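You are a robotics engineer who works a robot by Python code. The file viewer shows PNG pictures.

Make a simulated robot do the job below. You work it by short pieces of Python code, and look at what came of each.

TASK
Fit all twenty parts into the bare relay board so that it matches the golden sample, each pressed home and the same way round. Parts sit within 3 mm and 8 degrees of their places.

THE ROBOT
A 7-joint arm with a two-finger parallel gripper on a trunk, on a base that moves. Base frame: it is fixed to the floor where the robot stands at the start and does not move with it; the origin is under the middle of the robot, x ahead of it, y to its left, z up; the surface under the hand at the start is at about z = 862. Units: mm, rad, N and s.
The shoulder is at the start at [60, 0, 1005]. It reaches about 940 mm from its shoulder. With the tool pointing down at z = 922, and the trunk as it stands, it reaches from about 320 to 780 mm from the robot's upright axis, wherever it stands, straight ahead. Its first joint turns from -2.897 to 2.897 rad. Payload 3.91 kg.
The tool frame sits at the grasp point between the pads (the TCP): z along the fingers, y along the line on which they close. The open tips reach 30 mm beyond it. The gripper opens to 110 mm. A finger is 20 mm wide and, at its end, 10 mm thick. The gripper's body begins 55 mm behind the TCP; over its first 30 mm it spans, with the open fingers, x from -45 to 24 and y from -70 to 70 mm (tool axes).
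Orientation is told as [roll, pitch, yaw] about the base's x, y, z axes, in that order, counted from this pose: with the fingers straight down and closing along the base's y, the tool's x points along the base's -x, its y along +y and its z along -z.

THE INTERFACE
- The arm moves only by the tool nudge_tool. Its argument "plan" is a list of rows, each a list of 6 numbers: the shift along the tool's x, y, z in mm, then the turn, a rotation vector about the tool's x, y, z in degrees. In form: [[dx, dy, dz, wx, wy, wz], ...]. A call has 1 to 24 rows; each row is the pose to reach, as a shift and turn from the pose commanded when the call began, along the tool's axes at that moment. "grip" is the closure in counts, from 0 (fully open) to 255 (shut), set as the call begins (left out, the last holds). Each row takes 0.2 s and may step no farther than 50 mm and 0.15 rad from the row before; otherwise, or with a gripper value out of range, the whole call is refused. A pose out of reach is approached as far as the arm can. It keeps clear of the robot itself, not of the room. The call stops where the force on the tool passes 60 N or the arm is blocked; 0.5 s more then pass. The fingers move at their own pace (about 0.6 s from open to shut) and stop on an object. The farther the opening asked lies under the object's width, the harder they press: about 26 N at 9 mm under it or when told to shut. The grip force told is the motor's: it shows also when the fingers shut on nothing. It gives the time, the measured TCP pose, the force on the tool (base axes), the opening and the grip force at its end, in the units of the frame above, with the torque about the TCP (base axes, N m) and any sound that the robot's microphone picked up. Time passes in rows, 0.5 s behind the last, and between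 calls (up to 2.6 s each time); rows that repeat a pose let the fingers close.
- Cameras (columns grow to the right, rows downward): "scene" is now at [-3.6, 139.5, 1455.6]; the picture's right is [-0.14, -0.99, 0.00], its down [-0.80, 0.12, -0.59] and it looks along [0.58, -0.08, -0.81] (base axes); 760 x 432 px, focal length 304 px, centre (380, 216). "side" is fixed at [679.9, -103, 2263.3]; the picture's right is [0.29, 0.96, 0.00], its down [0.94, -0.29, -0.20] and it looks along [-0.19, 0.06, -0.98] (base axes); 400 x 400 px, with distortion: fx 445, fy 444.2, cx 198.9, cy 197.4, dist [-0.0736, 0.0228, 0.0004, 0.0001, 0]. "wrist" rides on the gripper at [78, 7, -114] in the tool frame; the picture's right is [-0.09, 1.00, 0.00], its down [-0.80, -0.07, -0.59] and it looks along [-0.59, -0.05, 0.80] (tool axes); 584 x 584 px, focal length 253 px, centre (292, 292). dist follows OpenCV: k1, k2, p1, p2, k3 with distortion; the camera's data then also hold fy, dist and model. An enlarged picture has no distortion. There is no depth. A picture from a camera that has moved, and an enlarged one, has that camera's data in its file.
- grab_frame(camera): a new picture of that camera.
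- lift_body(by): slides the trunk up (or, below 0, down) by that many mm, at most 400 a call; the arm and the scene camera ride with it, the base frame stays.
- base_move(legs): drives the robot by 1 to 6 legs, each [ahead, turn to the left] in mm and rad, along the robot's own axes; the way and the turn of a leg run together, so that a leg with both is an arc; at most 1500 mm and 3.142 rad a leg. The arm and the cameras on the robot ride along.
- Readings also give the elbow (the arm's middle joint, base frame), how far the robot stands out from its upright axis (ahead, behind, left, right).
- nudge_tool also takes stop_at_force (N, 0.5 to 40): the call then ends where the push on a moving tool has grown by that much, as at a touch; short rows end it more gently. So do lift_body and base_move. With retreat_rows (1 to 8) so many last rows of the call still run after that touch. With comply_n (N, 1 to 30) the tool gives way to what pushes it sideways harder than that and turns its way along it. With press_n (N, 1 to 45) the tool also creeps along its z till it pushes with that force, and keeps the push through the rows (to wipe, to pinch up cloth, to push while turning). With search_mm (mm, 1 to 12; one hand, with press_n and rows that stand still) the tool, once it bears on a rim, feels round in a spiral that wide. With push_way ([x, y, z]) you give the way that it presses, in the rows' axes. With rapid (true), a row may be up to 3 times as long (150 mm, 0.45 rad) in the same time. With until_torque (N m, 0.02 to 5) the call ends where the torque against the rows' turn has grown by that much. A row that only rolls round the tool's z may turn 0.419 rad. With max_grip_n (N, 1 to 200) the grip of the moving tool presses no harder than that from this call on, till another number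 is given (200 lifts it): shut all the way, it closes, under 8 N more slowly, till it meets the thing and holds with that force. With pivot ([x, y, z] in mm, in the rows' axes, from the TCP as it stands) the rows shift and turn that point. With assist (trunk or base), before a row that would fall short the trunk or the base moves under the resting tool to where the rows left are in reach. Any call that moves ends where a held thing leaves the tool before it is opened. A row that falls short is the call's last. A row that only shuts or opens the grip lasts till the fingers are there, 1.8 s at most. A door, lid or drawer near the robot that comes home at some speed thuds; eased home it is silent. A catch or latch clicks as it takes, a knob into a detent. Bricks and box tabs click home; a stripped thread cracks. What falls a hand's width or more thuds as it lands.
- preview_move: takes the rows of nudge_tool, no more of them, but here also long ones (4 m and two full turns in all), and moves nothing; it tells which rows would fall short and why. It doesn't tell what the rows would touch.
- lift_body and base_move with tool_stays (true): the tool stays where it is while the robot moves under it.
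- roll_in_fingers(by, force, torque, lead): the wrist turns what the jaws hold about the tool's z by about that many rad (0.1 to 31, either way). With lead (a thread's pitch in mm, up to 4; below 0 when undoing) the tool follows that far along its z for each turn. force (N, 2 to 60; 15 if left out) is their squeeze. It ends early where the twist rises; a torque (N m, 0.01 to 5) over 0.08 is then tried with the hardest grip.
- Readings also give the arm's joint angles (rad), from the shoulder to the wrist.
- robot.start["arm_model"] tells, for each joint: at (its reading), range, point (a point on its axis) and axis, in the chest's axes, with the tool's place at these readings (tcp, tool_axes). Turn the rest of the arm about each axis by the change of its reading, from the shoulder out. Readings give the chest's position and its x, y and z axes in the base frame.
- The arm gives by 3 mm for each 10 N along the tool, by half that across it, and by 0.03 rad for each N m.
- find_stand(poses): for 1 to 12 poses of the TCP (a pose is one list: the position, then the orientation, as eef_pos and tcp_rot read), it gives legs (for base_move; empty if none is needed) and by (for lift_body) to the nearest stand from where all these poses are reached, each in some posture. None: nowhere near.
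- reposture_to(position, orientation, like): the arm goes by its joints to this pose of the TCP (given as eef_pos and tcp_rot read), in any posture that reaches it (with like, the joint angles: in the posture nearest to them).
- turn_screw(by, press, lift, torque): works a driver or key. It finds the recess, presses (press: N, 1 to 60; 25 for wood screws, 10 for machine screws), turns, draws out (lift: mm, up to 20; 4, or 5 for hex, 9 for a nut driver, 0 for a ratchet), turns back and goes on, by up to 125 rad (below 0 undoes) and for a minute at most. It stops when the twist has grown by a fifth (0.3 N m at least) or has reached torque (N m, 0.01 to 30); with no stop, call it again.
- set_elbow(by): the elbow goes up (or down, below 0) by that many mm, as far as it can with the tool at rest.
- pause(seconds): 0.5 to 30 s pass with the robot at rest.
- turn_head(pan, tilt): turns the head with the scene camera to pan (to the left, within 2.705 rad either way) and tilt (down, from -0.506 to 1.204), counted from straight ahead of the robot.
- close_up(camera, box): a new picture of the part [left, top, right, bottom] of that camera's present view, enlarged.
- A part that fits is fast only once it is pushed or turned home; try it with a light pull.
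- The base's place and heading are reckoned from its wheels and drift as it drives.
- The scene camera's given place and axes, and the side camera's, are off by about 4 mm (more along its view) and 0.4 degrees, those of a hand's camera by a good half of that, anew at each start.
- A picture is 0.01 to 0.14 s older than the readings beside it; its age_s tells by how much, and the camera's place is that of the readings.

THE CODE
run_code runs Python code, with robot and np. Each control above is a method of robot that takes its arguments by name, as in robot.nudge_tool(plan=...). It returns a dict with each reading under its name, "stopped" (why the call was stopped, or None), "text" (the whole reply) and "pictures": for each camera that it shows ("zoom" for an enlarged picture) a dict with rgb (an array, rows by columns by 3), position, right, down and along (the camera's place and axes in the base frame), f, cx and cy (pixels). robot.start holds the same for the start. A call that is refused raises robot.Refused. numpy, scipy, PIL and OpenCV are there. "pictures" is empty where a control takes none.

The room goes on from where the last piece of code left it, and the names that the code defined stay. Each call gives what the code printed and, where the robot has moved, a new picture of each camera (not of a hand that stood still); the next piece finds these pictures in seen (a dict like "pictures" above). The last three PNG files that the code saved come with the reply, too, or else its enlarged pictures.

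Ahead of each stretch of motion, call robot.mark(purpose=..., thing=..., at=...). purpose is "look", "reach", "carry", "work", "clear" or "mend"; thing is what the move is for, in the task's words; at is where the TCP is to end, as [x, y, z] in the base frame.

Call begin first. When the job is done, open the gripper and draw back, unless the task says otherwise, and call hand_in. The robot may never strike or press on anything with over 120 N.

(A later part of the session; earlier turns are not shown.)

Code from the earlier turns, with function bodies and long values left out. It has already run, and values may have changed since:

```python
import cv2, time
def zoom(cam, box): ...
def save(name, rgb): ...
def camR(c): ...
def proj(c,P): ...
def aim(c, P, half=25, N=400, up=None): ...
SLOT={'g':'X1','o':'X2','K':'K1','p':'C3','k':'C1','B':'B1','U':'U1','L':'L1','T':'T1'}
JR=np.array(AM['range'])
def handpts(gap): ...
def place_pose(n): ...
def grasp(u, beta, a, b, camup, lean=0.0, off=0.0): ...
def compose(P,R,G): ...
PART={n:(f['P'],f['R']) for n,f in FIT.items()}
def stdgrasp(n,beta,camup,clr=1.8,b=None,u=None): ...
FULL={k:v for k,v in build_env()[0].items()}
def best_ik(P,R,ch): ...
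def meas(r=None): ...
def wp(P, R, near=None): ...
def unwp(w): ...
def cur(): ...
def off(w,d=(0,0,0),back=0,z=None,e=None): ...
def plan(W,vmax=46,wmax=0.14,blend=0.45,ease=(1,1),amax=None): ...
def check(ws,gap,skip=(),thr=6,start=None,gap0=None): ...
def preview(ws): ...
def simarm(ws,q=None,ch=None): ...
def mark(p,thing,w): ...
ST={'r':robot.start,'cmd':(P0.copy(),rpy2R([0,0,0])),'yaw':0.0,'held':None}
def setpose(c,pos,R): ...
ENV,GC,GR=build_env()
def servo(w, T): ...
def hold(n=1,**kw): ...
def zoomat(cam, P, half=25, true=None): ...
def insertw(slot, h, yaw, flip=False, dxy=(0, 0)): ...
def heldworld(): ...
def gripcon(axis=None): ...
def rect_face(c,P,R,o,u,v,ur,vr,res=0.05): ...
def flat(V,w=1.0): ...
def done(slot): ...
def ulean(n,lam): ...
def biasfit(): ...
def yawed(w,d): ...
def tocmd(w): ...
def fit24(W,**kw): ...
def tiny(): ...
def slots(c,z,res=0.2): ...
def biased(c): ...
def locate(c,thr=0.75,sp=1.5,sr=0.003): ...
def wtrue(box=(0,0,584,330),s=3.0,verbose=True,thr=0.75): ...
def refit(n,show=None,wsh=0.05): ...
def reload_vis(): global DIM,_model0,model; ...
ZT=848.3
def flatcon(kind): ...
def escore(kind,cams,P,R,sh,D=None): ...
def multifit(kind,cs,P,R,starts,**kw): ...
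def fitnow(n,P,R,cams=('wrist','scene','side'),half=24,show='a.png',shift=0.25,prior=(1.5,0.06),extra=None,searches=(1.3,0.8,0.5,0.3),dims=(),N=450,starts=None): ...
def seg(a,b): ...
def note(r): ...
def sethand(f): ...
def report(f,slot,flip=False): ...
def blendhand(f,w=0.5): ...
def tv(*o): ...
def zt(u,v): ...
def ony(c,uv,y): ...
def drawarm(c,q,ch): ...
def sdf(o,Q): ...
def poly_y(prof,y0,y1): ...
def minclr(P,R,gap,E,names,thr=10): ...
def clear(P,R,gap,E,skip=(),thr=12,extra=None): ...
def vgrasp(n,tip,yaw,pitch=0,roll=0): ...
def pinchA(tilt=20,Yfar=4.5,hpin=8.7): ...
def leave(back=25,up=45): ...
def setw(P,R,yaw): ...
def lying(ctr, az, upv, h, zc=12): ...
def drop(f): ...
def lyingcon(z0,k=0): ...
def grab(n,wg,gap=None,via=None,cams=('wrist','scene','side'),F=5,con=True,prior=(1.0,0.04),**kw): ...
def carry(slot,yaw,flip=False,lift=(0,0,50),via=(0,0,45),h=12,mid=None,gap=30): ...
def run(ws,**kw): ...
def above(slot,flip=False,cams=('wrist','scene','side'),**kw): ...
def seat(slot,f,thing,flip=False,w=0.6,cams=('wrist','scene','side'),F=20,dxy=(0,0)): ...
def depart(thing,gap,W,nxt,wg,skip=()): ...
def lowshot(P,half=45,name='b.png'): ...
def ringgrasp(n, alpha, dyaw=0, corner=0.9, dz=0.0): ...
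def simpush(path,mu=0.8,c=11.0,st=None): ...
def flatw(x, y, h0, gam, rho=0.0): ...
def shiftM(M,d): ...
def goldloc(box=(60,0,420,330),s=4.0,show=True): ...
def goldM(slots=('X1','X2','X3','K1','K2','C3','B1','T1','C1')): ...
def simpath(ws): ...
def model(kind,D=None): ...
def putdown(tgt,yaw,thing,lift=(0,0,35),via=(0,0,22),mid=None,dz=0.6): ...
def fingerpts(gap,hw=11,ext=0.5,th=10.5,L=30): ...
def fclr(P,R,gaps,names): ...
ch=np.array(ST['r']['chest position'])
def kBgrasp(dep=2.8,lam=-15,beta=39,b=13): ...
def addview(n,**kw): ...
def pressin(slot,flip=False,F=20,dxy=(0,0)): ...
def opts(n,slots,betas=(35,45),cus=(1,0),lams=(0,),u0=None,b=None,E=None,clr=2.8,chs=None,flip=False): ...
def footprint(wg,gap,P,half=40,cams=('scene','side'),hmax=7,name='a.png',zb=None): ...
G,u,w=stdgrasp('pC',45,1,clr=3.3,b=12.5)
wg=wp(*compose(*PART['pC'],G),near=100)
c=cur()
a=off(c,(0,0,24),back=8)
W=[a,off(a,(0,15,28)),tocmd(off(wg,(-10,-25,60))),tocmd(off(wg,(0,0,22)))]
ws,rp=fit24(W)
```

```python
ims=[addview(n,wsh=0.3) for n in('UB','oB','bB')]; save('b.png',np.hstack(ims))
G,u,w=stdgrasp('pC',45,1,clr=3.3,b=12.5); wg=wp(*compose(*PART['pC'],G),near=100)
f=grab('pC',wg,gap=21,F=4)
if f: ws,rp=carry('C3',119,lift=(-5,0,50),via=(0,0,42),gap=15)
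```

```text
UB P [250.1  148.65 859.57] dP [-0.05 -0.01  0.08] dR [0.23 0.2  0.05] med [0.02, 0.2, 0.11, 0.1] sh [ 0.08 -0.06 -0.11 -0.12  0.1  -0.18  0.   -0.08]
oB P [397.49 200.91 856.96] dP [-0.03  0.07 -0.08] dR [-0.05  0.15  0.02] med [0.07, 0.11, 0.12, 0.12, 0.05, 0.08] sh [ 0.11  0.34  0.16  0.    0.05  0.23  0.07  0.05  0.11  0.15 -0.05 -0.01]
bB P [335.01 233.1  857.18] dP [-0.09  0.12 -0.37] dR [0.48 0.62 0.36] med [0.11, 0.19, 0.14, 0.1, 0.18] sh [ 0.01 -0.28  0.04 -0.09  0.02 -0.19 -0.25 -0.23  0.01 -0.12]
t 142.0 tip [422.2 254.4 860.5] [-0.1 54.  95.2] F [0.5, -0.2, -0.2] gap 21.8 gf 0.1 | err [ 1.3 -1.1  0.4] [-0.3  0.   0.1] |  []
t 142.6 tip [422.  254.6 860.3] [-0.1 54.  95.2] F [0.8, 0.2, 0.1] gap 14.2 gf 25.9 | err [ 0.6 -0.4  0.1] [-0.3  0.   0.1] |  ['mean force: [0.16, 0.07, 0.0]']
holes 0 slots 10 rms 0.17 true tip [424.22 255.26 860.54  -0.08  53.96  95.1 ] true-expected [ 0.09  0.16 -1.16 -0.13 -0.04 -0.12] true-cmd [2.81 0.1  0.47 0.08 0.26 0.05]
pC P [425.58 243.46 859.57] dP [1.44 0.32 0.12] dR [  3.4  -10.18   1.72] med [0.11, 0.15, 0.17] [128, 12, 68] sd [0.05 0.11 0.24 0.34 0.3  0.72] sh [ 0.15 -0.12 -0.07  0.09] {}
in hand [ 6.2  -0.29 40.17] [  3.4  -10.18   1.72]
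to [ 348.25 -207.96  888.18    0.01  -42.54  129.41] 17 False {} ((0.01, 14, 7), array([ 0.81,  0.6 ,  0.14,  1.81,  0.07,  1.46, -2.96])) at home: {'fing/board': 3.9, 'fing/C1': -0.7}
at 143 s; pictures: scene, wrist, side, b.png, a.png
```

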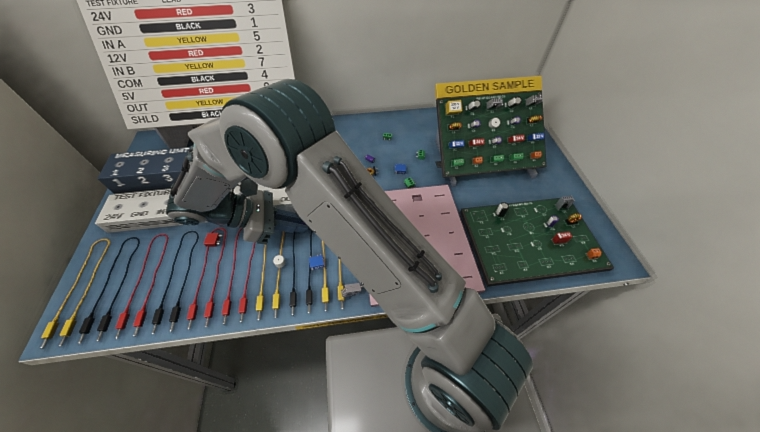

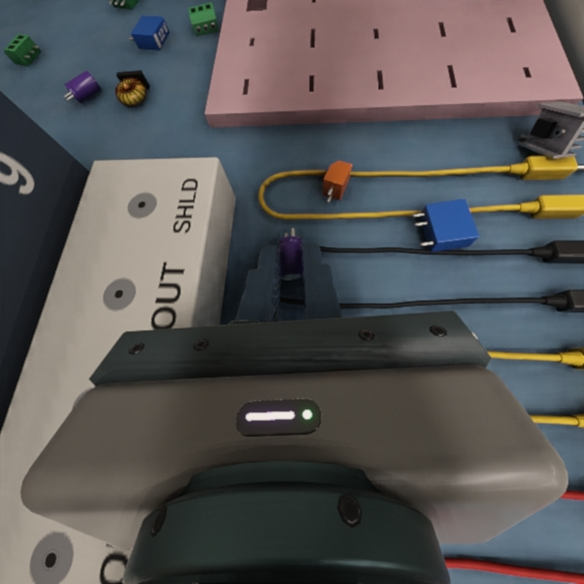

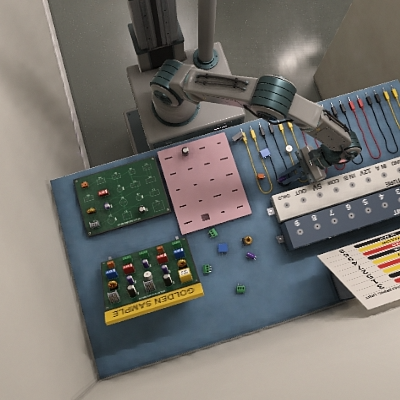

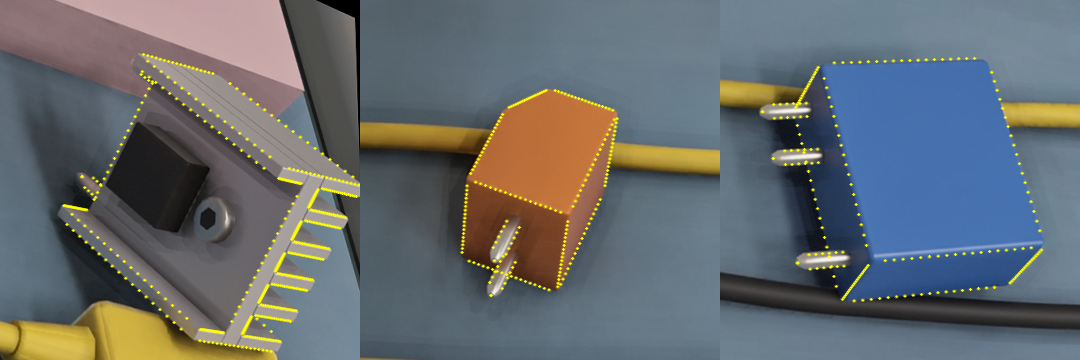

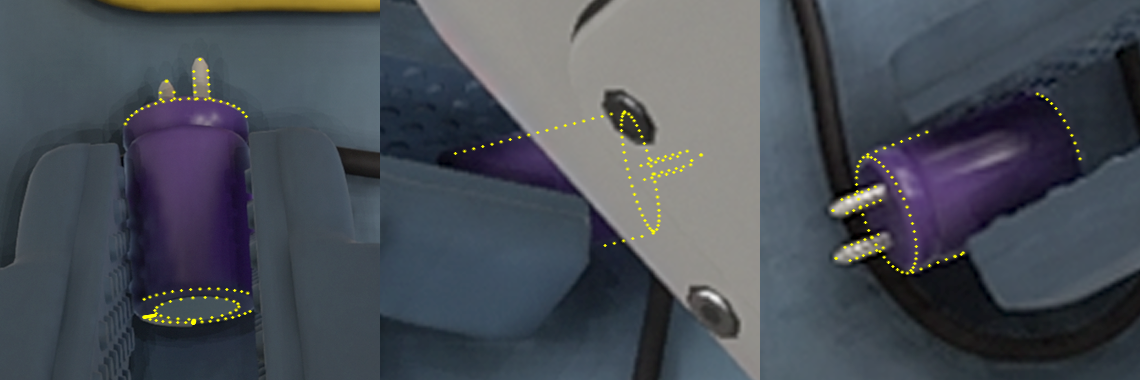

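```python
f=fitnow('pC',*PART['pC'],cams=('wrist','side'),half=24,N=500,extra=gripcon(),prior=(1.5,0.06),starts=[(0,0,0),(0,10,0),(0,-10,0),(1.2,10,0),(1.2,-10,0)]); sethand(f); print(ST['held'][1])
for sl in('C3','C5'):
    w=insertw(sl,0,125); print(sl,w,[clear(*unwp(w),g,ENV,thr=10) for g in(15,20)],best_ik(*unwp(w),ch))
    ws,rp=carry(sl,125,lift=(-5,0,50),via=(0,0,42),gap=15); print(preview(ws))
print(JR)
```

```text
pC P [425.57 243.52 859.7 ] dP [1.44 0.38 0.24] dR [  3.59 -10.56   1.84] med [0.1, 0.16] [127, 72] sd [0.05 0.13 0.29 0.35 0.31 0.75] sh [-0.17  0.16] {}
[ 6.26 -0.28 40.05]
C3 [ 348.17 -207.82  876.14    0.11  -42.4   129.75] [{'fing/board': 3.9, 'fing/C1': 2.1}, {'fing/board': 3.9, 'fing/C1': -0.4}] (np.float64(0.32769757277172396), array([ 1.19,  0.73,  0.67,  1.8 , -0.18,  1.46, -2.67]))
to [ 348.17 -207.82  888.14    0.11  -42.4   129.75] 17 False {} ((0.01, 14, 7), array([ 0.81,  0.6 ,  0.14,  1.81,  0.06,  1.46, -2.96])) at home: {'fing/board': 3.9, 'fing/C1': -0.9}
every row is in reach
C5 [ 303.17 -259.82  876.14    0.11  -42.4   129.75] [{'fing/board': 3.9, 'fing/K3': 1.8}, {'fing/board': 3.9, 'fing/K3': 1.8}] (np.float64(0.34193855639108417), array([ 0.19,  0.86, -0.93,  1.79,  0.45,  1.58,  2.66]))
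to [ 303.17 -259.82  888.14    0.11  -42.4   129.75] 17 False {} ((0.01, 12, 7), array([ 1.11,  0.63,  0.37,  1.8 , -0.12,  1.49, -2.94])) at home: {'fing/board': 3.9, 'fing/K3': 1.8}
every row is in reach
[[-2.86  2.86]
 [-1.47  2.06]
 [-2.57  2.57]
 [ 0.03  2.57]
 [-2.86  2.86]
 [-2.01  2.01]
 [-3.    3.  ]]
at 143 s; pictures: scene, wrist, side, a.png
```

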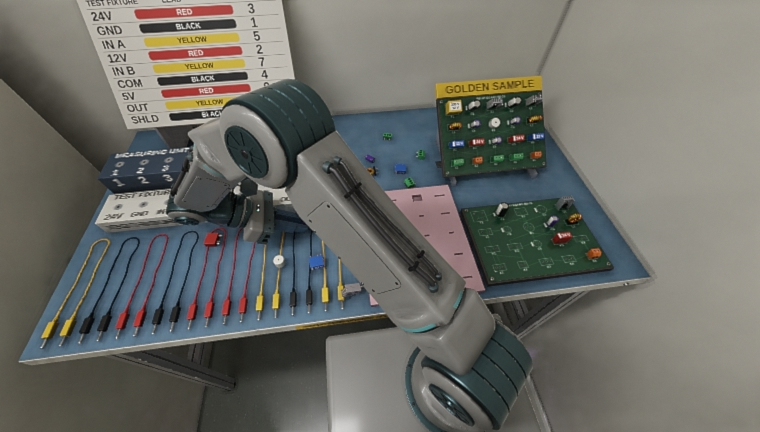

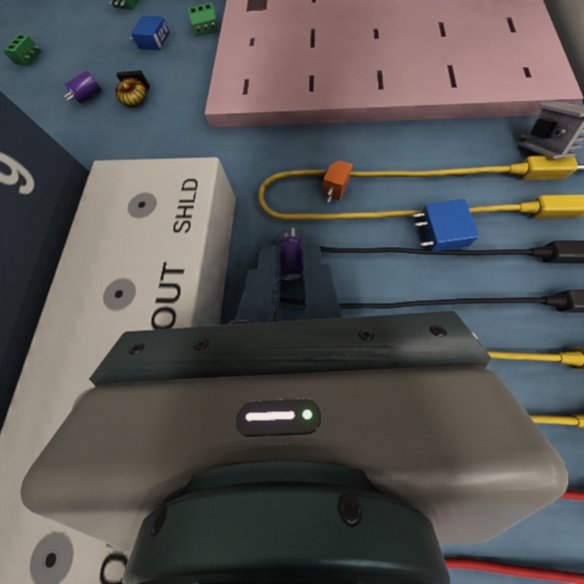

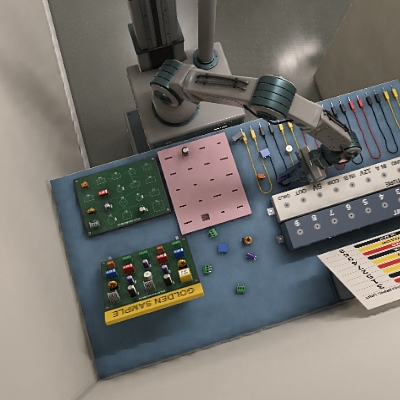

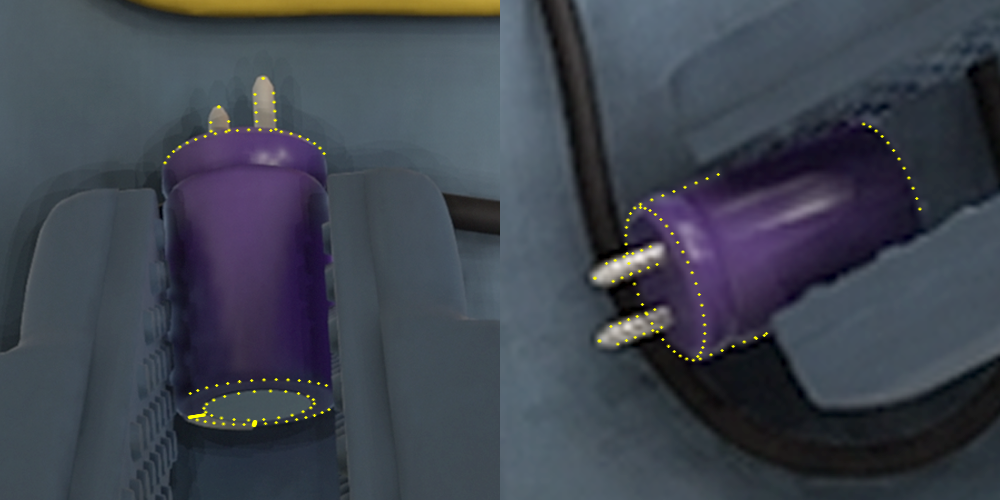

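```python
print(ENV['C1']); H=handpts(20); print({k:(v.min(0).round(),v.max(0).round()) for k,v in H.items()})
w=insertw('C3',0,125); P,R=unwp(w); Q=P+H['fing']@R.T; c1=place_pose('C1')[0]
d=np.c_[np.linalg.norm(Q[:,:2]-c1[:2],axis=1)-11,Q[:,2]-c1[2]-31.8]; dd=np.linalg.norm(np.maximum(d,0),axis=1)+np.minimum(d.max(1),0); print(dd.min(),H['fing'][dd.argmin()])
```

```text
[(array([ 392. , -206. ,  880.4]), array([[1., 0., 0.],
       [0., 1., 0.],
       [0., 0., 1.]]), array([11. , 15.9]))]
{'body': (array([ -45.,  -56., -102.]), array([ 23.,  56., -55.])), 'cam': (array([  30.,  -10., -138.]), array([100.,  24., -98.])), 'wrist': (array([ -48.,  -48., -250.]), array([  48.,   48., -102.])), 'fing': (array([-13., -26., -80.]), array([13., 26., 30.]))}
-0.3978019651585427 [  8.56 -24.2    0.  ]
at 143 s; pictures: none, as the robot has not moved
```

```python
ws,rp=carry('C3',125,lift=(-5,0,50),via=(-3,-2,42),gap=15)
mark('carry','purple capacitor',insertw('C3',0,125)); r=run(ws,rapid=rp); print(r['joint angles']); f=above('C3')
```

```text
to [ 348.17 -207.82  888.14    0.11  -42.4   129.75] 17 False {} ((0.01, 14, 7), array([ 0.82,  0.6 ,  0.15,  1.81,  0.06,  1.46, -2.95])) at home: {'fing/board': 3.9, 'fing/C1': -0.9}
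t 146.5 tip [ 344.9 -204.4  894.3] [  0.4 -42.  129.3] F [0.5, -0.3, -0.1] gap 14.2 gf 25.7 | err [0.6 1.4 3.9] [-0.4 -0.1 -0.2] |  []
  (resync position)
[0.723, 0.583, 0.031, 1.817, 0.103, 1.468, -3.002]
holes 17 slots 2 rms 0.82 true tip [ 348.32 -206.01  891.46    0.55  -42.07  129.42] true-expected [ 0.06 -0.21  0.45  0.04  0.01  0.04] true-cmd [ 3.5  -1.72 -2.98  0.44  0.33 -0.33]
pC P [ 347.4  -204.2   880.04] dP [0.25 0.08 0.24] dR [2.09 1.06 0.81] med [0.06, 0.11, 0.17] [126, 155, 138] sd [0.11 0.13 0.07 0.21 0.21 0.45] sh [ 0.23 -0.05  0.32  0.06] {}
C3 offset [ 0.4   1.8  15.54] tilt/yaw [1.64 1.1  0.77] pin tips [0.26 2.   8.55]
at 147 s; pictures: scene, wrist, side, a.png
```

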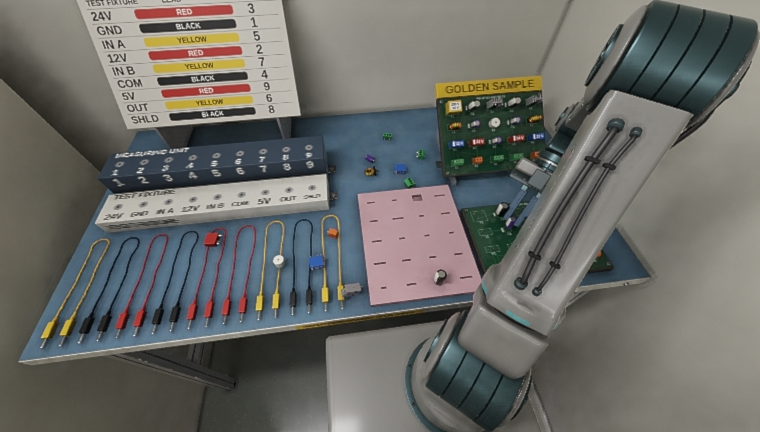

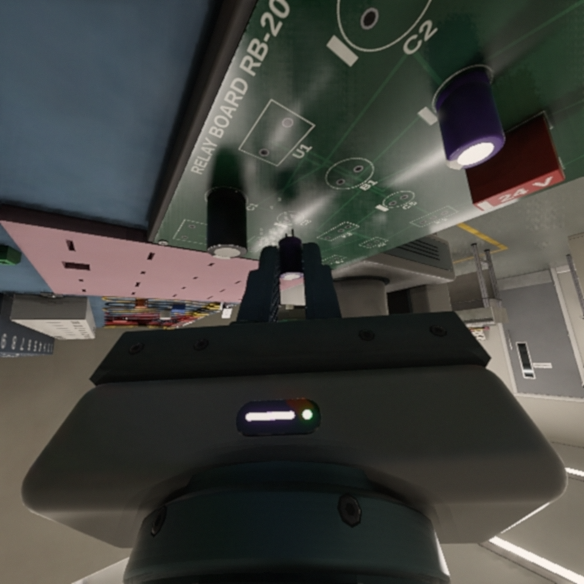

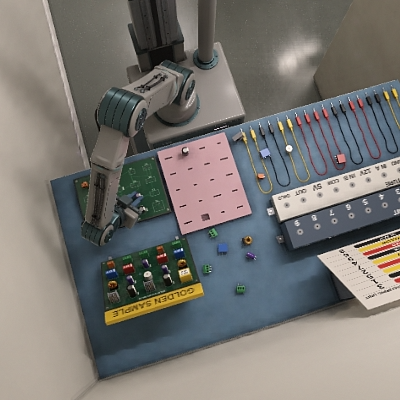

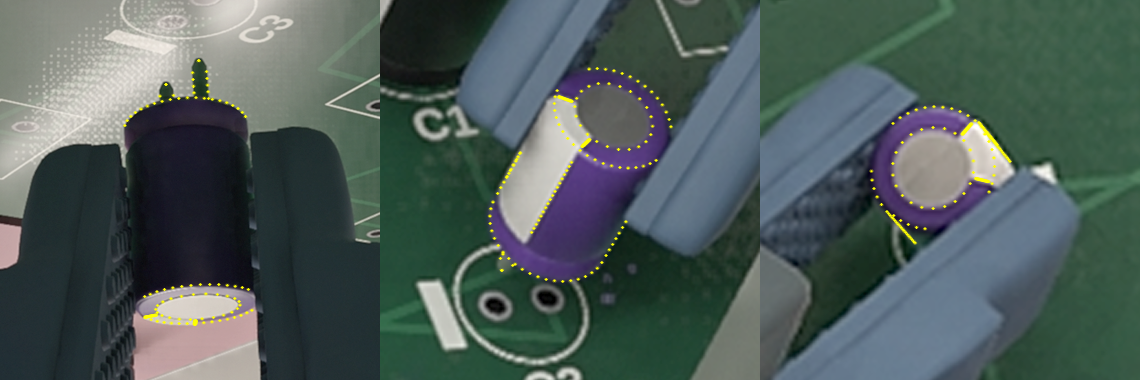

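```python
blendhand(f,0.9); w=servo(insertw('C3',9,ST['yaw']),ST['T']); mark('work','purple capacitor',insertw('C3',0,ST['yaw']))
r=run([0.5*(cur()+w),w]); print(r['joint angles']); f=above('C3'); print(clear(*unwp(insertw('C3',0,128)),15,ENV,thr=10))
```

```text
t 147.4 tip [ 344.3 -207.9  886.2] [  0.4 -40.5 128.7] F [-0.2, 0.3, 0.0] gap 14.2 gf 25.9 | err [ 0.1 -2.1 -1.7] [-0.2 -0.  -0.1] |  []
[0.782, 0.581, 0.098, 1.836, 0.079, 1.422, -2.971]
holes 18 slots 2 rms 0.83 true tip [ 346.74 -208.48  884.94    0.39  -40.61  128.76] true-expected [-0.14  0.53 -0.8   0.03 -0.08 -0.03] true-cmd [ 2.49 -1.84 -2.35  0.09  0.06 -0.17]
pC P [ 346.02 -206.85  873.49] dP [-0.    0.03  0.04] dR [-0.    0.26  1.24] med [0.07, 0.13, 0.19] [127, 151, 123] sd [0.11 0.14 0.07 0.25 0.22 0.47] sh [ 0.03 -0.11  0.29  0.05] {}
C3 offset [-0.98 -0.85  8.99] tilt/yaw [0.37 0.24 1.17] pin tips [-1.01 -0.8   1.99]
{'fing/board': 3.9, 'fing/C1': 2.5}
at 147 s; pictures: scene, wrist, side, a.png
```

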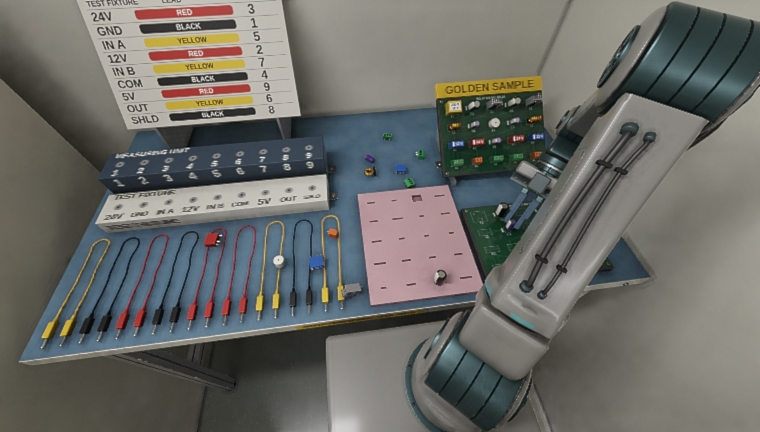

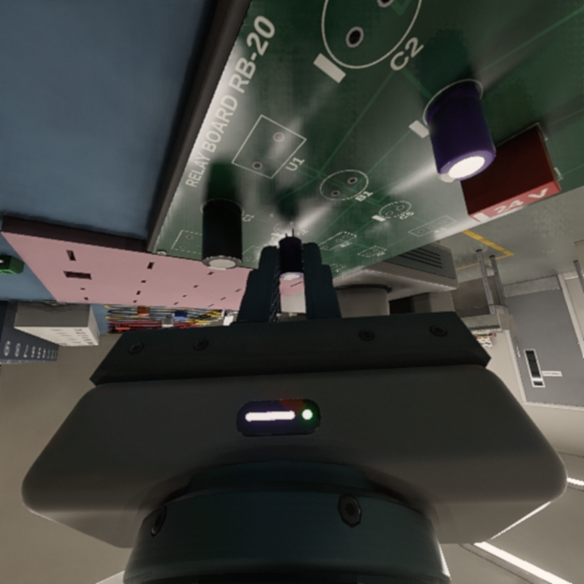

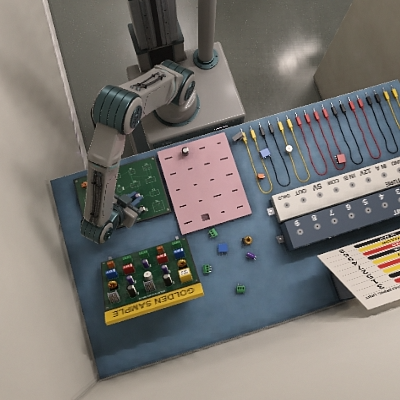

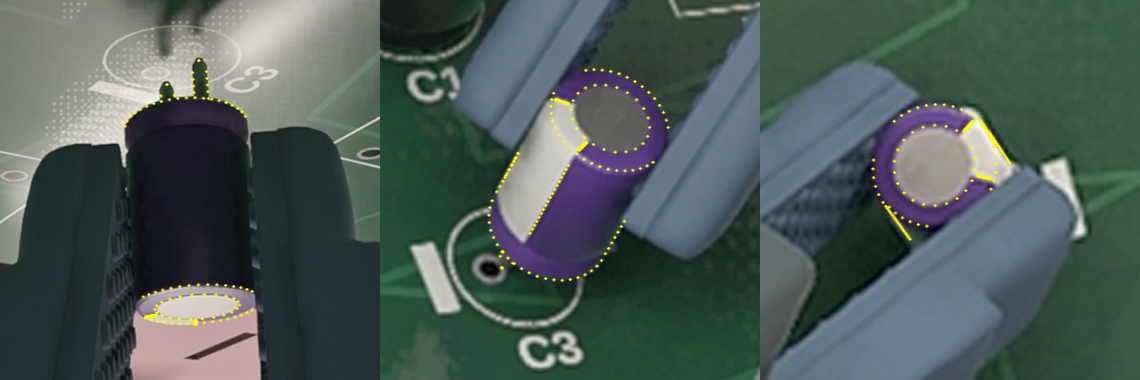

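```python
f=seat('C3',f,'purple capacitor',w=0.5)
```

```text
t 150.6 tip [ 343.2 -206.1  877.6] [  0.6 -40.5 128.3] F [-0.6, 0.8, 0.1] gap 14.2 gf 26.2 | err [-1.2 -1.3  8.9] [0.  0.2 0.1] | stopped in row 13: the force on the tool changed by as much as was asked; the commanded pose now lies on the row's line, as far along as the tool got ['heard: snap']
holes 15 slots 2 rms 0.83 true tip [ 347.46 -207.36  875.97    0.67  -40.39  128.17] true-expected [ 0.34  1.59 -0.74  0.05  0.07 -0.1 ] true-cmd [ 2.66 -2.14 -1.57  0.18 -0.07 -0.08]
pC P [ 346.03 -205.35  864.62] dP [-0.72  0.45  0.12] dR [ 1.26  1.65 -1.41] med [0.03, 0.09, 0.14] [110, 154, 140] sd [0.12 0.14 0.07 0.21 0.25 0.51] sh [ 0.16 -0.03  0.15  0.03] {}
C3 offset [-0.97  0.65  0.12] tilt/yaw [ 1.32  1.78 -1.27] pin tips [-1.19  0.81 -6.88]
at 151 s; pictures: scene, wrist, side, a.png
```

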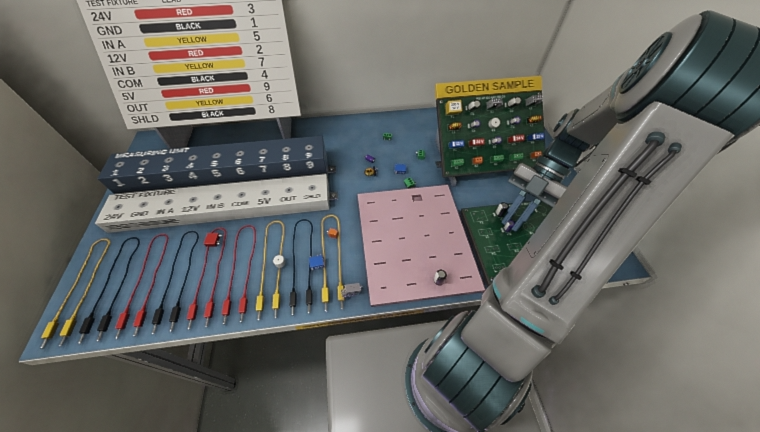

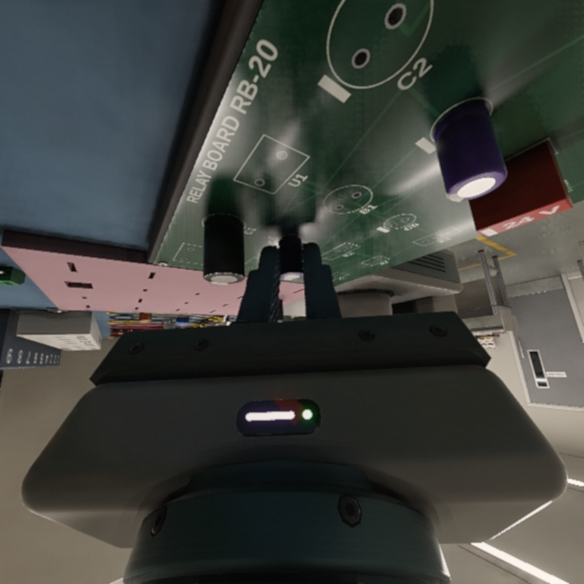

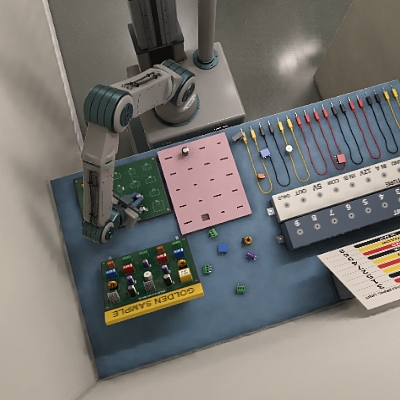

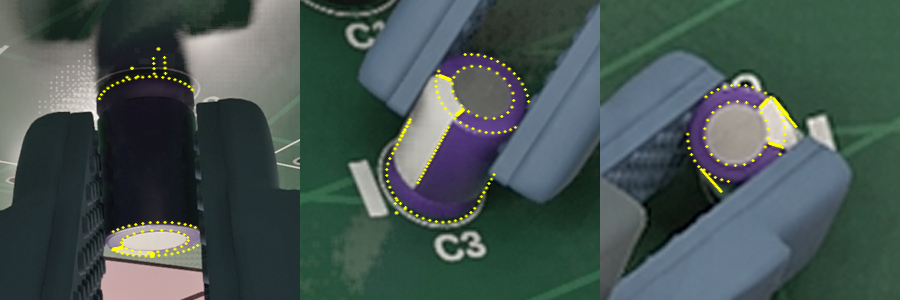

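```python
done('C3'); print(ST['r']['elbow'] if 'elbow' in ST['r'] else [k for k in ST['r']],ST['r']['joint angles'])
def UBg(beta=25,a=2.5,b=17): 
    G=grasp(np.array([0,1.,0]),beta,a,b,1); return G,wp(*compose(*PART['UB'],G),near=96)
G0,_,_=stdgrasp('UB',25,1,clr=2.8,u=(0,1,0)); print(G0[0],UBg()[0][0])
G,wg=UBg(); print(wg,clear(*unwp(wg),24,ENV,skip=('UB',),thr=12),clear(*compose(*place_pose('U1'),G),22,ENV,thr=12),best_ik(*unwp(wg),ch)[0])
footprint(wg,23,PART['UB'][0]+[0,15,0],hmax=22)
```

```text
[222.7, -185.8, 1297.7] [0.895, 0.606, 0.248, 1.841, 0.021, 1.398, -2.892]
[ 0.   14.74 43.19] [ 0.   15.18 44.19]
[246.86 162.41 869.34  -5.68  38.45  96.64] {'fing/table': 11.5} {'fing/board': 12.0} 0.18393489252566253
at 151 s; pictures: a.png
```

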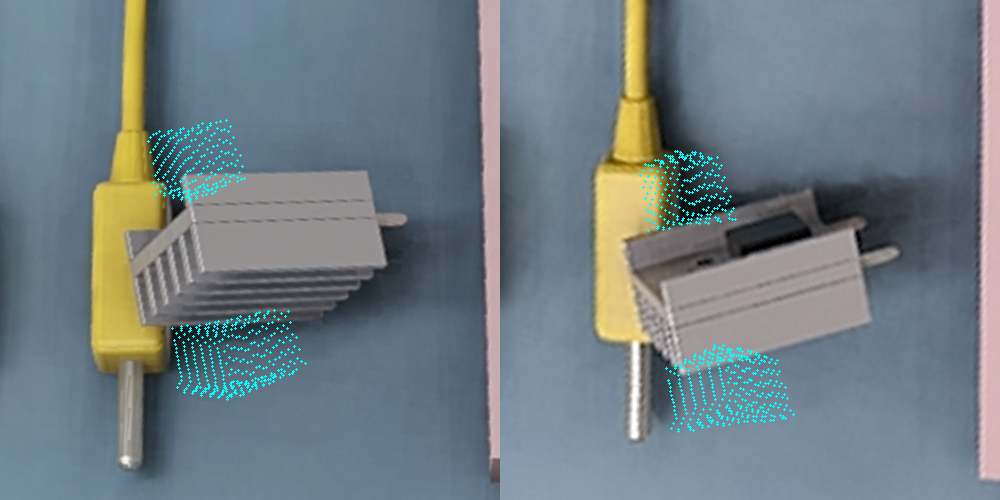

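```python
G,wg=UBg(a=3.5,b=15.5); c=cur(); a=off(c,(-0.8,-0.8,20),back=4)
W=[a,off(a,(-5,10,32)),tocmd(off(wg,(15,-25,55))),tocmd(off(wg,(0,0,12),back=18))]
ws,rp=fit24(W); ck=check(ws,19.5); print(len(ws),rp,ck,simarm(ws),preview(ws))
if all(v[0]>1.5 for k,v in ck.items() if 'C1' not in k and 'C3' not in k and 'board' not in k and 'UB' not in k):
    mark('clear','purple capacitor',a); r=hold(1,gap=19); r=run(plan([a],vmax=12),)
    ws,rp=fit24(W[1:]); mark('reach','heat sink',wg); r=run(ws,rapid=rp,gap=24); wtrue(); im,f=refit('UB'); save('a.png',im)
```

```text
16 False {'fing/C1': (3.7, 0), 'fing/C3': (0.1, 0)} ((-0.27, 9, 4), array([-0.5 ,  0.33,  0.72,  2.35, -0.61,  1.24, -0.05])) would fall short: row 9, 10, 11, 12, 13, 14, 15, 16 (row 9: joint 4 at its end (1 is at the shoulder); short by 34.0 mm and 0.14 rad; another posture of the arm reaches the last pose; with assist the robot looks for a place from which the rows are in reach)
t 151.1 tip [ 343.3 -204.9  876.9] [  0.6 -40.5 128.2] F [0.3, -0.5, -0.1] gap 19.4 gf 0.1 | err [-1.4  0.3 -0.7] [0.1 0.2 0.1] |  ['mean force: [-0.46, -0.29, 0.29]']
t 152.4 tip [ 344.8 -207.6  900. ] [  0.6 -40.5 128.2] F [-0.1, -0.2, 0.5] gap 19.4 gf 0.1 | err [-0.8  0.4 -0.7] [ 0.1  0.1 -0. ] |  []
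t 154.5 tip [303.5 -20.6 928.3] [ -2.2   0.6 111.8] F [0.3, 0.3, -0.9] gap 24.3 gf 0.0 | err [  65.5 -211.    39.5] [36.  12.5 13.4] |  ['out of reach, approached as far as the arm can: row 8 (row 8: joint 4 at its end (1 is at the shoulder); short by 24.0 mm and 0.087 rad)']
  (resync position)
holes 4 slots 15 rms 0.51 true tip [305.16 -21.84 927.81  -2.13   0.6  111.8 ] true-expected [ 1.23  0.94 -0.08 -0.03 -0.01 -0.02] true-cmd [ -2.24  17.06  -7.12   3.55 -37.85  15.17]
UB P [250.1  148.65 859.59] dP [ 0.   -0.    0.02] dR [-0. -0.  0.] med [None, 0.2, 0.11, 0.1, 0.02] sh [-0.   -0.   -0.11 -0.13  0.09 -0.18  0.01 -0.07  0.07 -0.05]
at 155 s; pictures: scene, wrist, side, a.png
```

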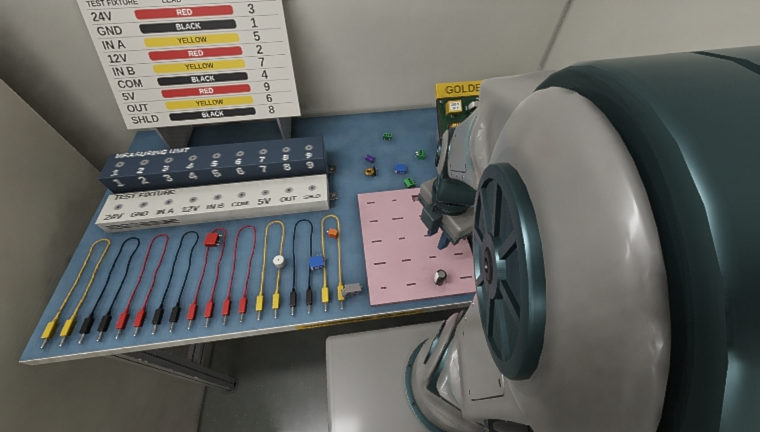

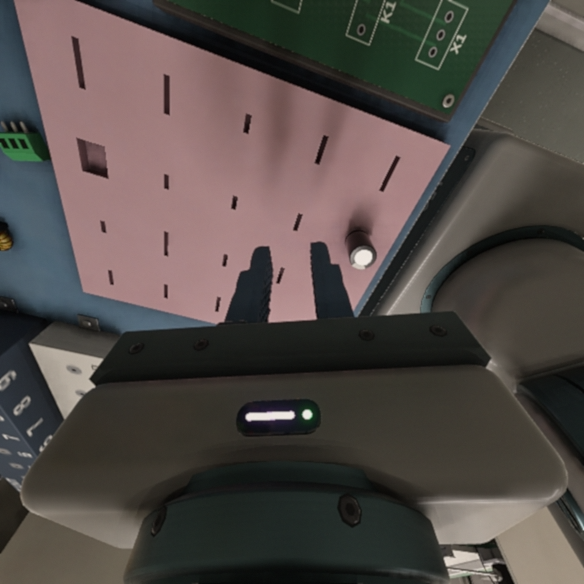

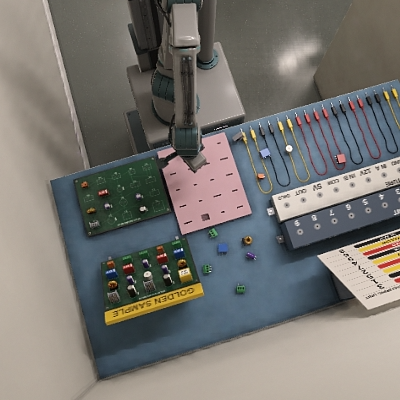

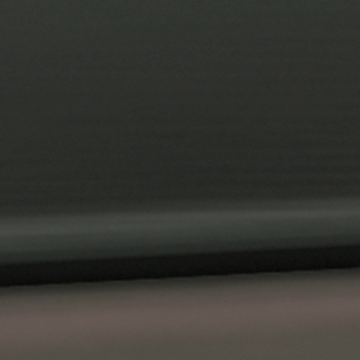

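```python
print(r['text']); print(np.array(ws).round(1)[5:10])
print(robot.preview_move(plan=[[0,0,0,0,0,0]])['text'])
```

```text
clock: 154.5
eef_pos: [302.3, -20.8, 958.3]
tcp_rot: [-0.039, 0.01, 1.951]
force: [0.3, 0.3, -0.9]
wrist_torque: [0.0, 0.01, 0.0]
finger_gap: 24.3
grasp_force: 0.0
joint angles: [0.686, -0.239, 0.525, 2.559, 0.19, 0.761, -2.258]
elbow: [27.3, 50.2, 1383.0]
out of reach, approached as far as the arm can: row 8 (row 8: joint 4 at its end (1 is at the shoulder); short by 24.0 mm and 0.087 rad)
joints allow a turn about the tool's z of: [6.283, -0.873]
trunk travel left (down, up): [-450.0, 160.0]
robot x, y, heading: [0.0, -1.5, 0.0]
stands out: [360.0, 250.0, 258.0, 258.0]
chest position: [0.6, 0.8, 1003.9]
chest axes: [[1.0, 0.0, 0.0001], [0.0, 1.0, -0.0003], [-0.0001, 0.0003, 1.0]]
head pan, tilt: [-0.145, 0.946]
[[308.7 -65.8 929.3  -1.9  -9.2 115.8]
 [301.4 -35.5 928.6  -2.5  -2.  112.9]
 [294.1  -5.1 927.8  -3.1   5.2 110. ]
 [286.7  25.5 927.1  -3.6  12.3 107.1]
 [279.3  56.1 926.3  -4.2  19.6 104.2]]
every row is in reach
at 155 s; pictures: scene, wrist, side
```

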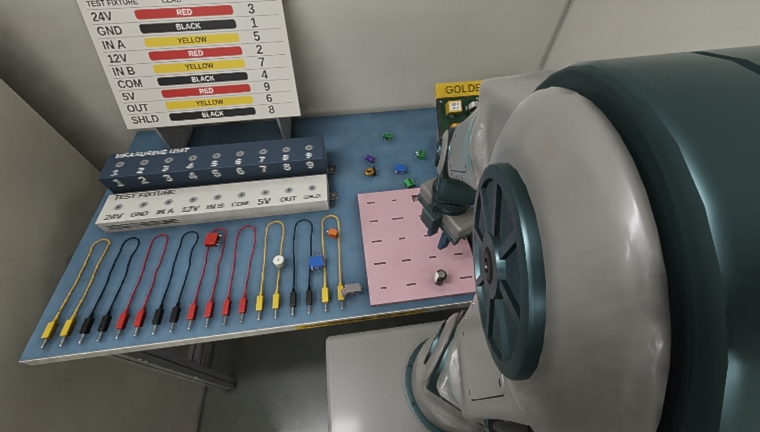

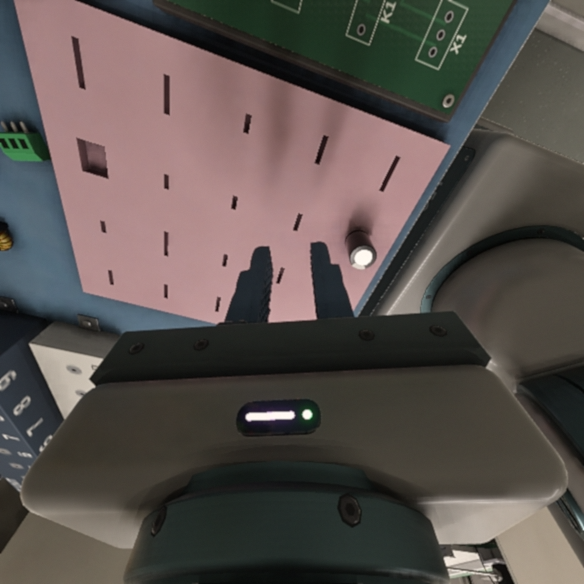

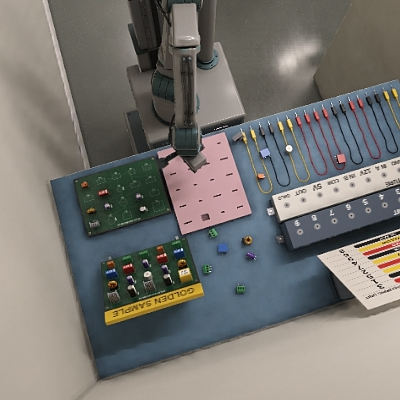

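```python
ST['cmd']=meas(r); ST['yaw']=111.8; print(cur())
def gate(ws,gap,ok=(),thr=1.5,skip=()):
    ck=check(ws,gap,skip=skip); sa=simarm(ws)[0]; pv=preview(ws); print(len(ws),ck,sa,pv[:260])
    return all(v[0]>thr for k,v in ck.items() if not any(k.endswith('/'+o) or k==o for o in ok)) and pv.startswith('every row')
W=[np.array([308,70,928,-4,24,104.]),tocmd(off(wg,(12,-18,45))),tocmd(off(wg,(0,0,12),back=18))]
ws,rp=fit24(W)
if gate(ws,24,ok=('UB',)):
    mark('reach','heat sink',wg); r=run(ws,rapid=rp); wtrue(); im,f=refit('UB'); save('a.png',im)
```

```text
[303.5  -20.64 928.32  -2.23   0.57 111.78]
9 {} (-0.08, 1, 4) would fall short: row 1, 2, 3, 4, 5, 6, 7, 8, 9 (row 1: joint 4 at its end (1 is at the shoulder); short by 5.0 mm and 0.017 rad; another posture of the arm reaches the last pose; with assist the robot looks for a place from which the rows are in reach)
at 155 s; pictures: scene, wrist, side
```

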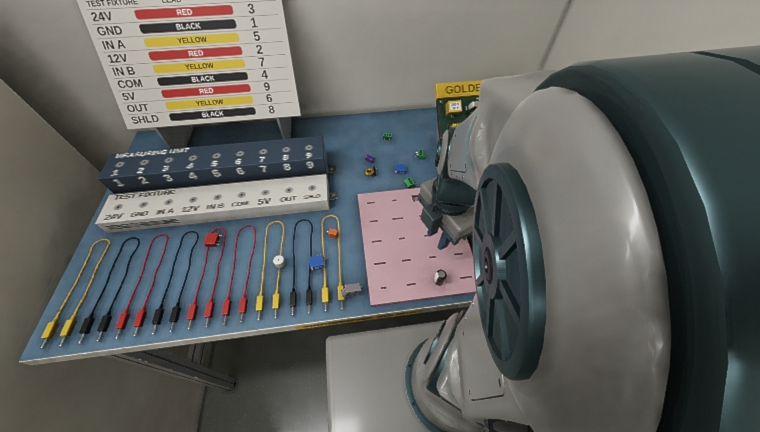

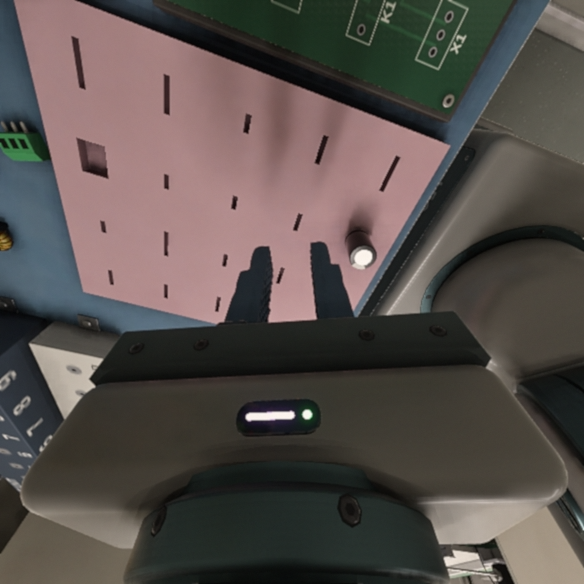

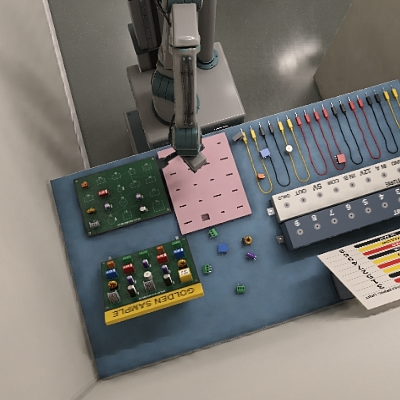

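```python
for xx in(335,350,370):
    W=[np.array([xx,45,930,-4,14,106.]),np.array([xx-35,115,924,-5,30,100.]),tocmd(off(wg,(8,-8,40))),tocmd(off(wg,(0,0,12),back=18))]
    ws,rp=fit24(W)
    if gate(ws,24,ok=('UB',)):
        mark('reach','heat sink',wg); r=run(ws,rapid=rp); wtrue(); im,f=refit('UB'); save('a.png',im); break
```

```text
9 {} (0.01, 0, 4) every row is in reach
t 157.8 tip [238.6 170.3 897.6] [-5.9 38.2 96.6] F [-0.5, 0.1, -0.5] gap 24.3 gf 0.0 | err [-3.4 -1.9  2.3] [ 0.3 -0.1  0.1] |  []
  (resync position)
holes 0 slots 13 rms 0.24 true tip [240.12 168.95 897.56  -5.83  38.26  96.58] true-expected [ 0.5  -0.49  0.55 -0.05  0.05 -0.01] true-cmd [ 1.62 -1.25 -0.16 -0.15 -0.2  -0.06]
UB P [250.23 148.7  859.59] dP [0.12 0.04 0.  ] dR [-0.05 -0.05  0.12] med [0.05, 0.21, 0.11, 0.1, 0.03] sh [-0.01  0.01 -0.07 -0.05  0.13 -0.12 -0.07 -0.09  0.13 -0.08]
at 158 s; pictures: scene, wrist, side, a.png
```

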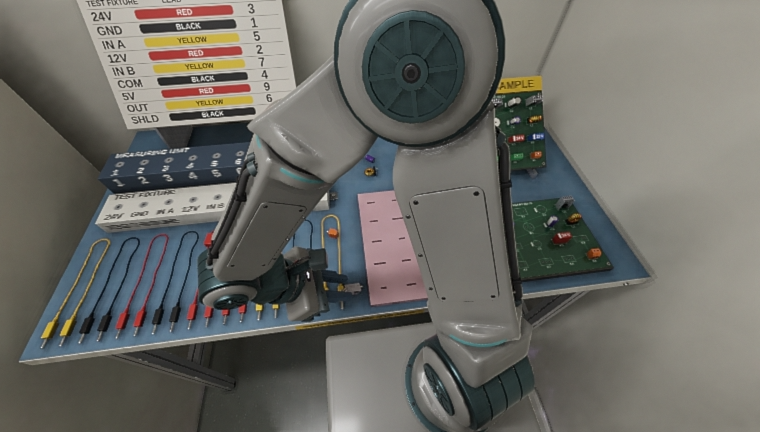

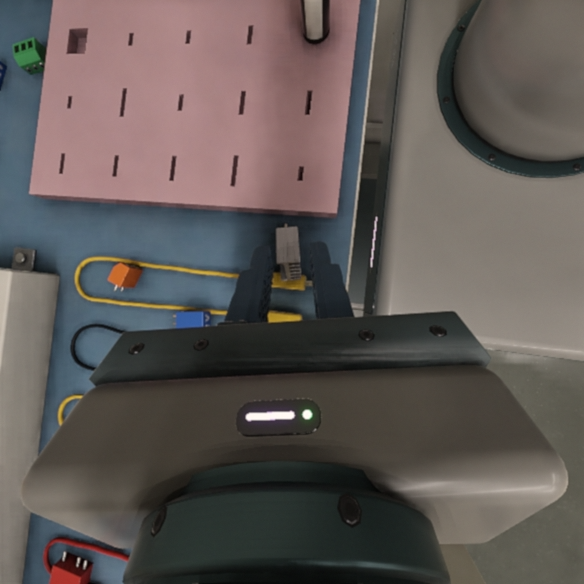

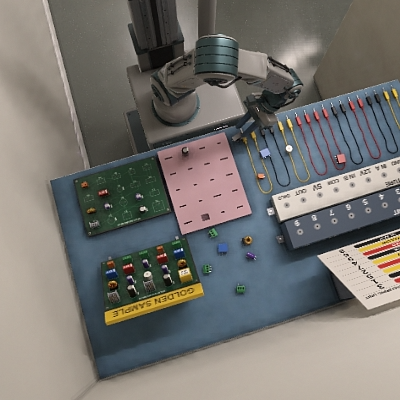

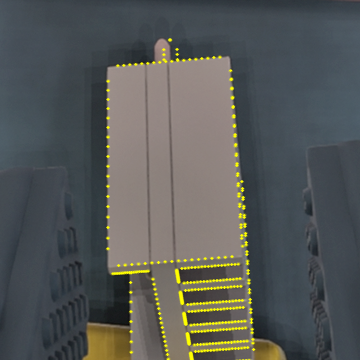

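```python
ST['wc_ub']=ST['wc']; z=zoom('wrist',[300,0,584,284]); zz=setpose(dict(z),ST['wc']['position'],camR(ST['wc'])); PLAT1=zz
save('a.png',np.clip(255*(z['rgb']/255.)**0.55,0,255)); print(ST['wc']['position'])
z2=zoom('wrist',[300,150,584,434]); save('b.png',np.clip(255*(z2['rgb']/255.)**0.55,0,255)); PLAT2=setpose(dict(z2),ST['wc']['position'],camR(ST['wc']))
```

```text
[ 214.29  194.1  1060.24]
at 158 s; pictures: a.png, b.png
```

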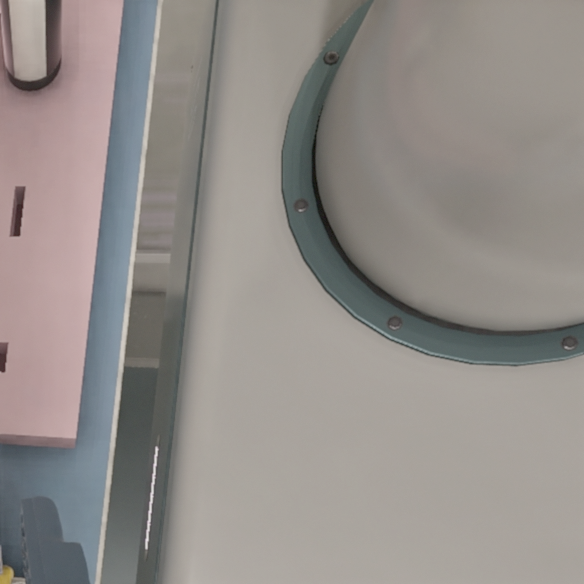

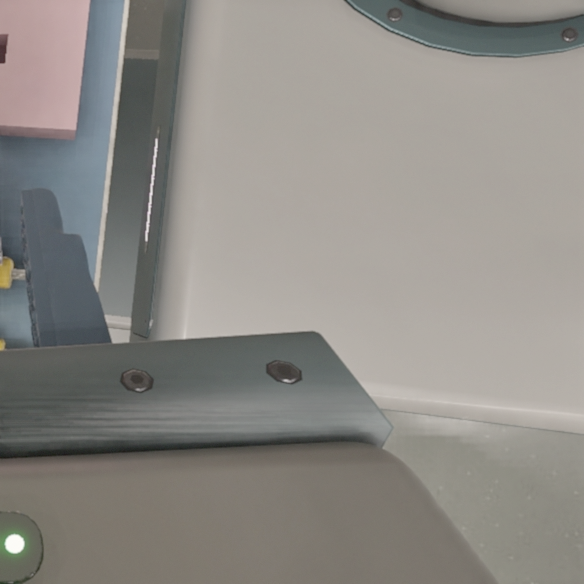

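```python
G,wg=UBg(a=3.5,b=15.5); wc=servo(wg,ST['T']); f=grab('UB',wg,via=off(wc,(0,0,7),back=13),F=4)
if f:
    w1=insertw('U1',12,-90); print(w1)
    ws,rp=carry('U1',-90,lift=(8,0,45),via=(0,0,45),mid=[np.array([345,70,935,-3,18,40.]),np.array([400,-100,940,0,-5,-35.])],gap=16); print(preview(ws))
```

```text
t 159.7 tip [246.8 159.2 869.4] [-5.7 38.7 96.5] F [-0.2, 0.1, -0.3] gap 24.3 gf 0.0 | err [ 1.2 -2.7 -0.3] [ 0.  -0.1 -0.2] |  []
t 160.3 tip [246.7 159.2 869.4] [-5.7 38.7 96.5] F [0.4, -0.2, 1.1] gap 15.2 gf 25.8 | err [ 0.6 -1.6 -0.2] [-0.  -0.1 -0.2] |  ['mean force: [-0.13, -0.19, -0.15]']
holes 0 slots 12 rms 0.32 true tip [247.35 158.93 868.47  -5.67  38.76  96.62] true-expected [ 0.84  1.03 -0.55 -0.06  0.   -0.09] true-cmd [ 1.26 -1.92 -1.13 -0.09  0.05 -0.16]
UB P [250.21 148.65 859.55] dP [-0.01 -0.05 -0.05] dR [-0.19  0.04 -0.12] med [0.04, 0.04, 0.11] [305, 77, 180] sd [0.05 0.03 0.19 0.09 0.12 0.18] sh [-0.07 -0.17  0.05 -0.11] {}
in hand [ 2.63 -0.3  43.66] [-0.19  0.04 -0.12]
[ 392.3  -254.63  889.99    0.01  -24.93  -90.02]
to [ 392.3  -254.63  889.99    0.01  -24.93  -90.02] 24 True {} ((0.19, 0, 4), array([ 0.56,  0.24,  0.12,  2.27, -0.81,  0.6 ,  1.8 ])) at home: {}
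would fall short: row 22, 23, 24 (row 22: joint 7 at its end (1 is at the shoulder); short by 3.0 mm and 1.082 rad; another posture of the arm reaches the last pose; with assist the robot looks for a place from which the rows are in reach)
at 160 s; pictures: scene, wrist, side, a.png
```

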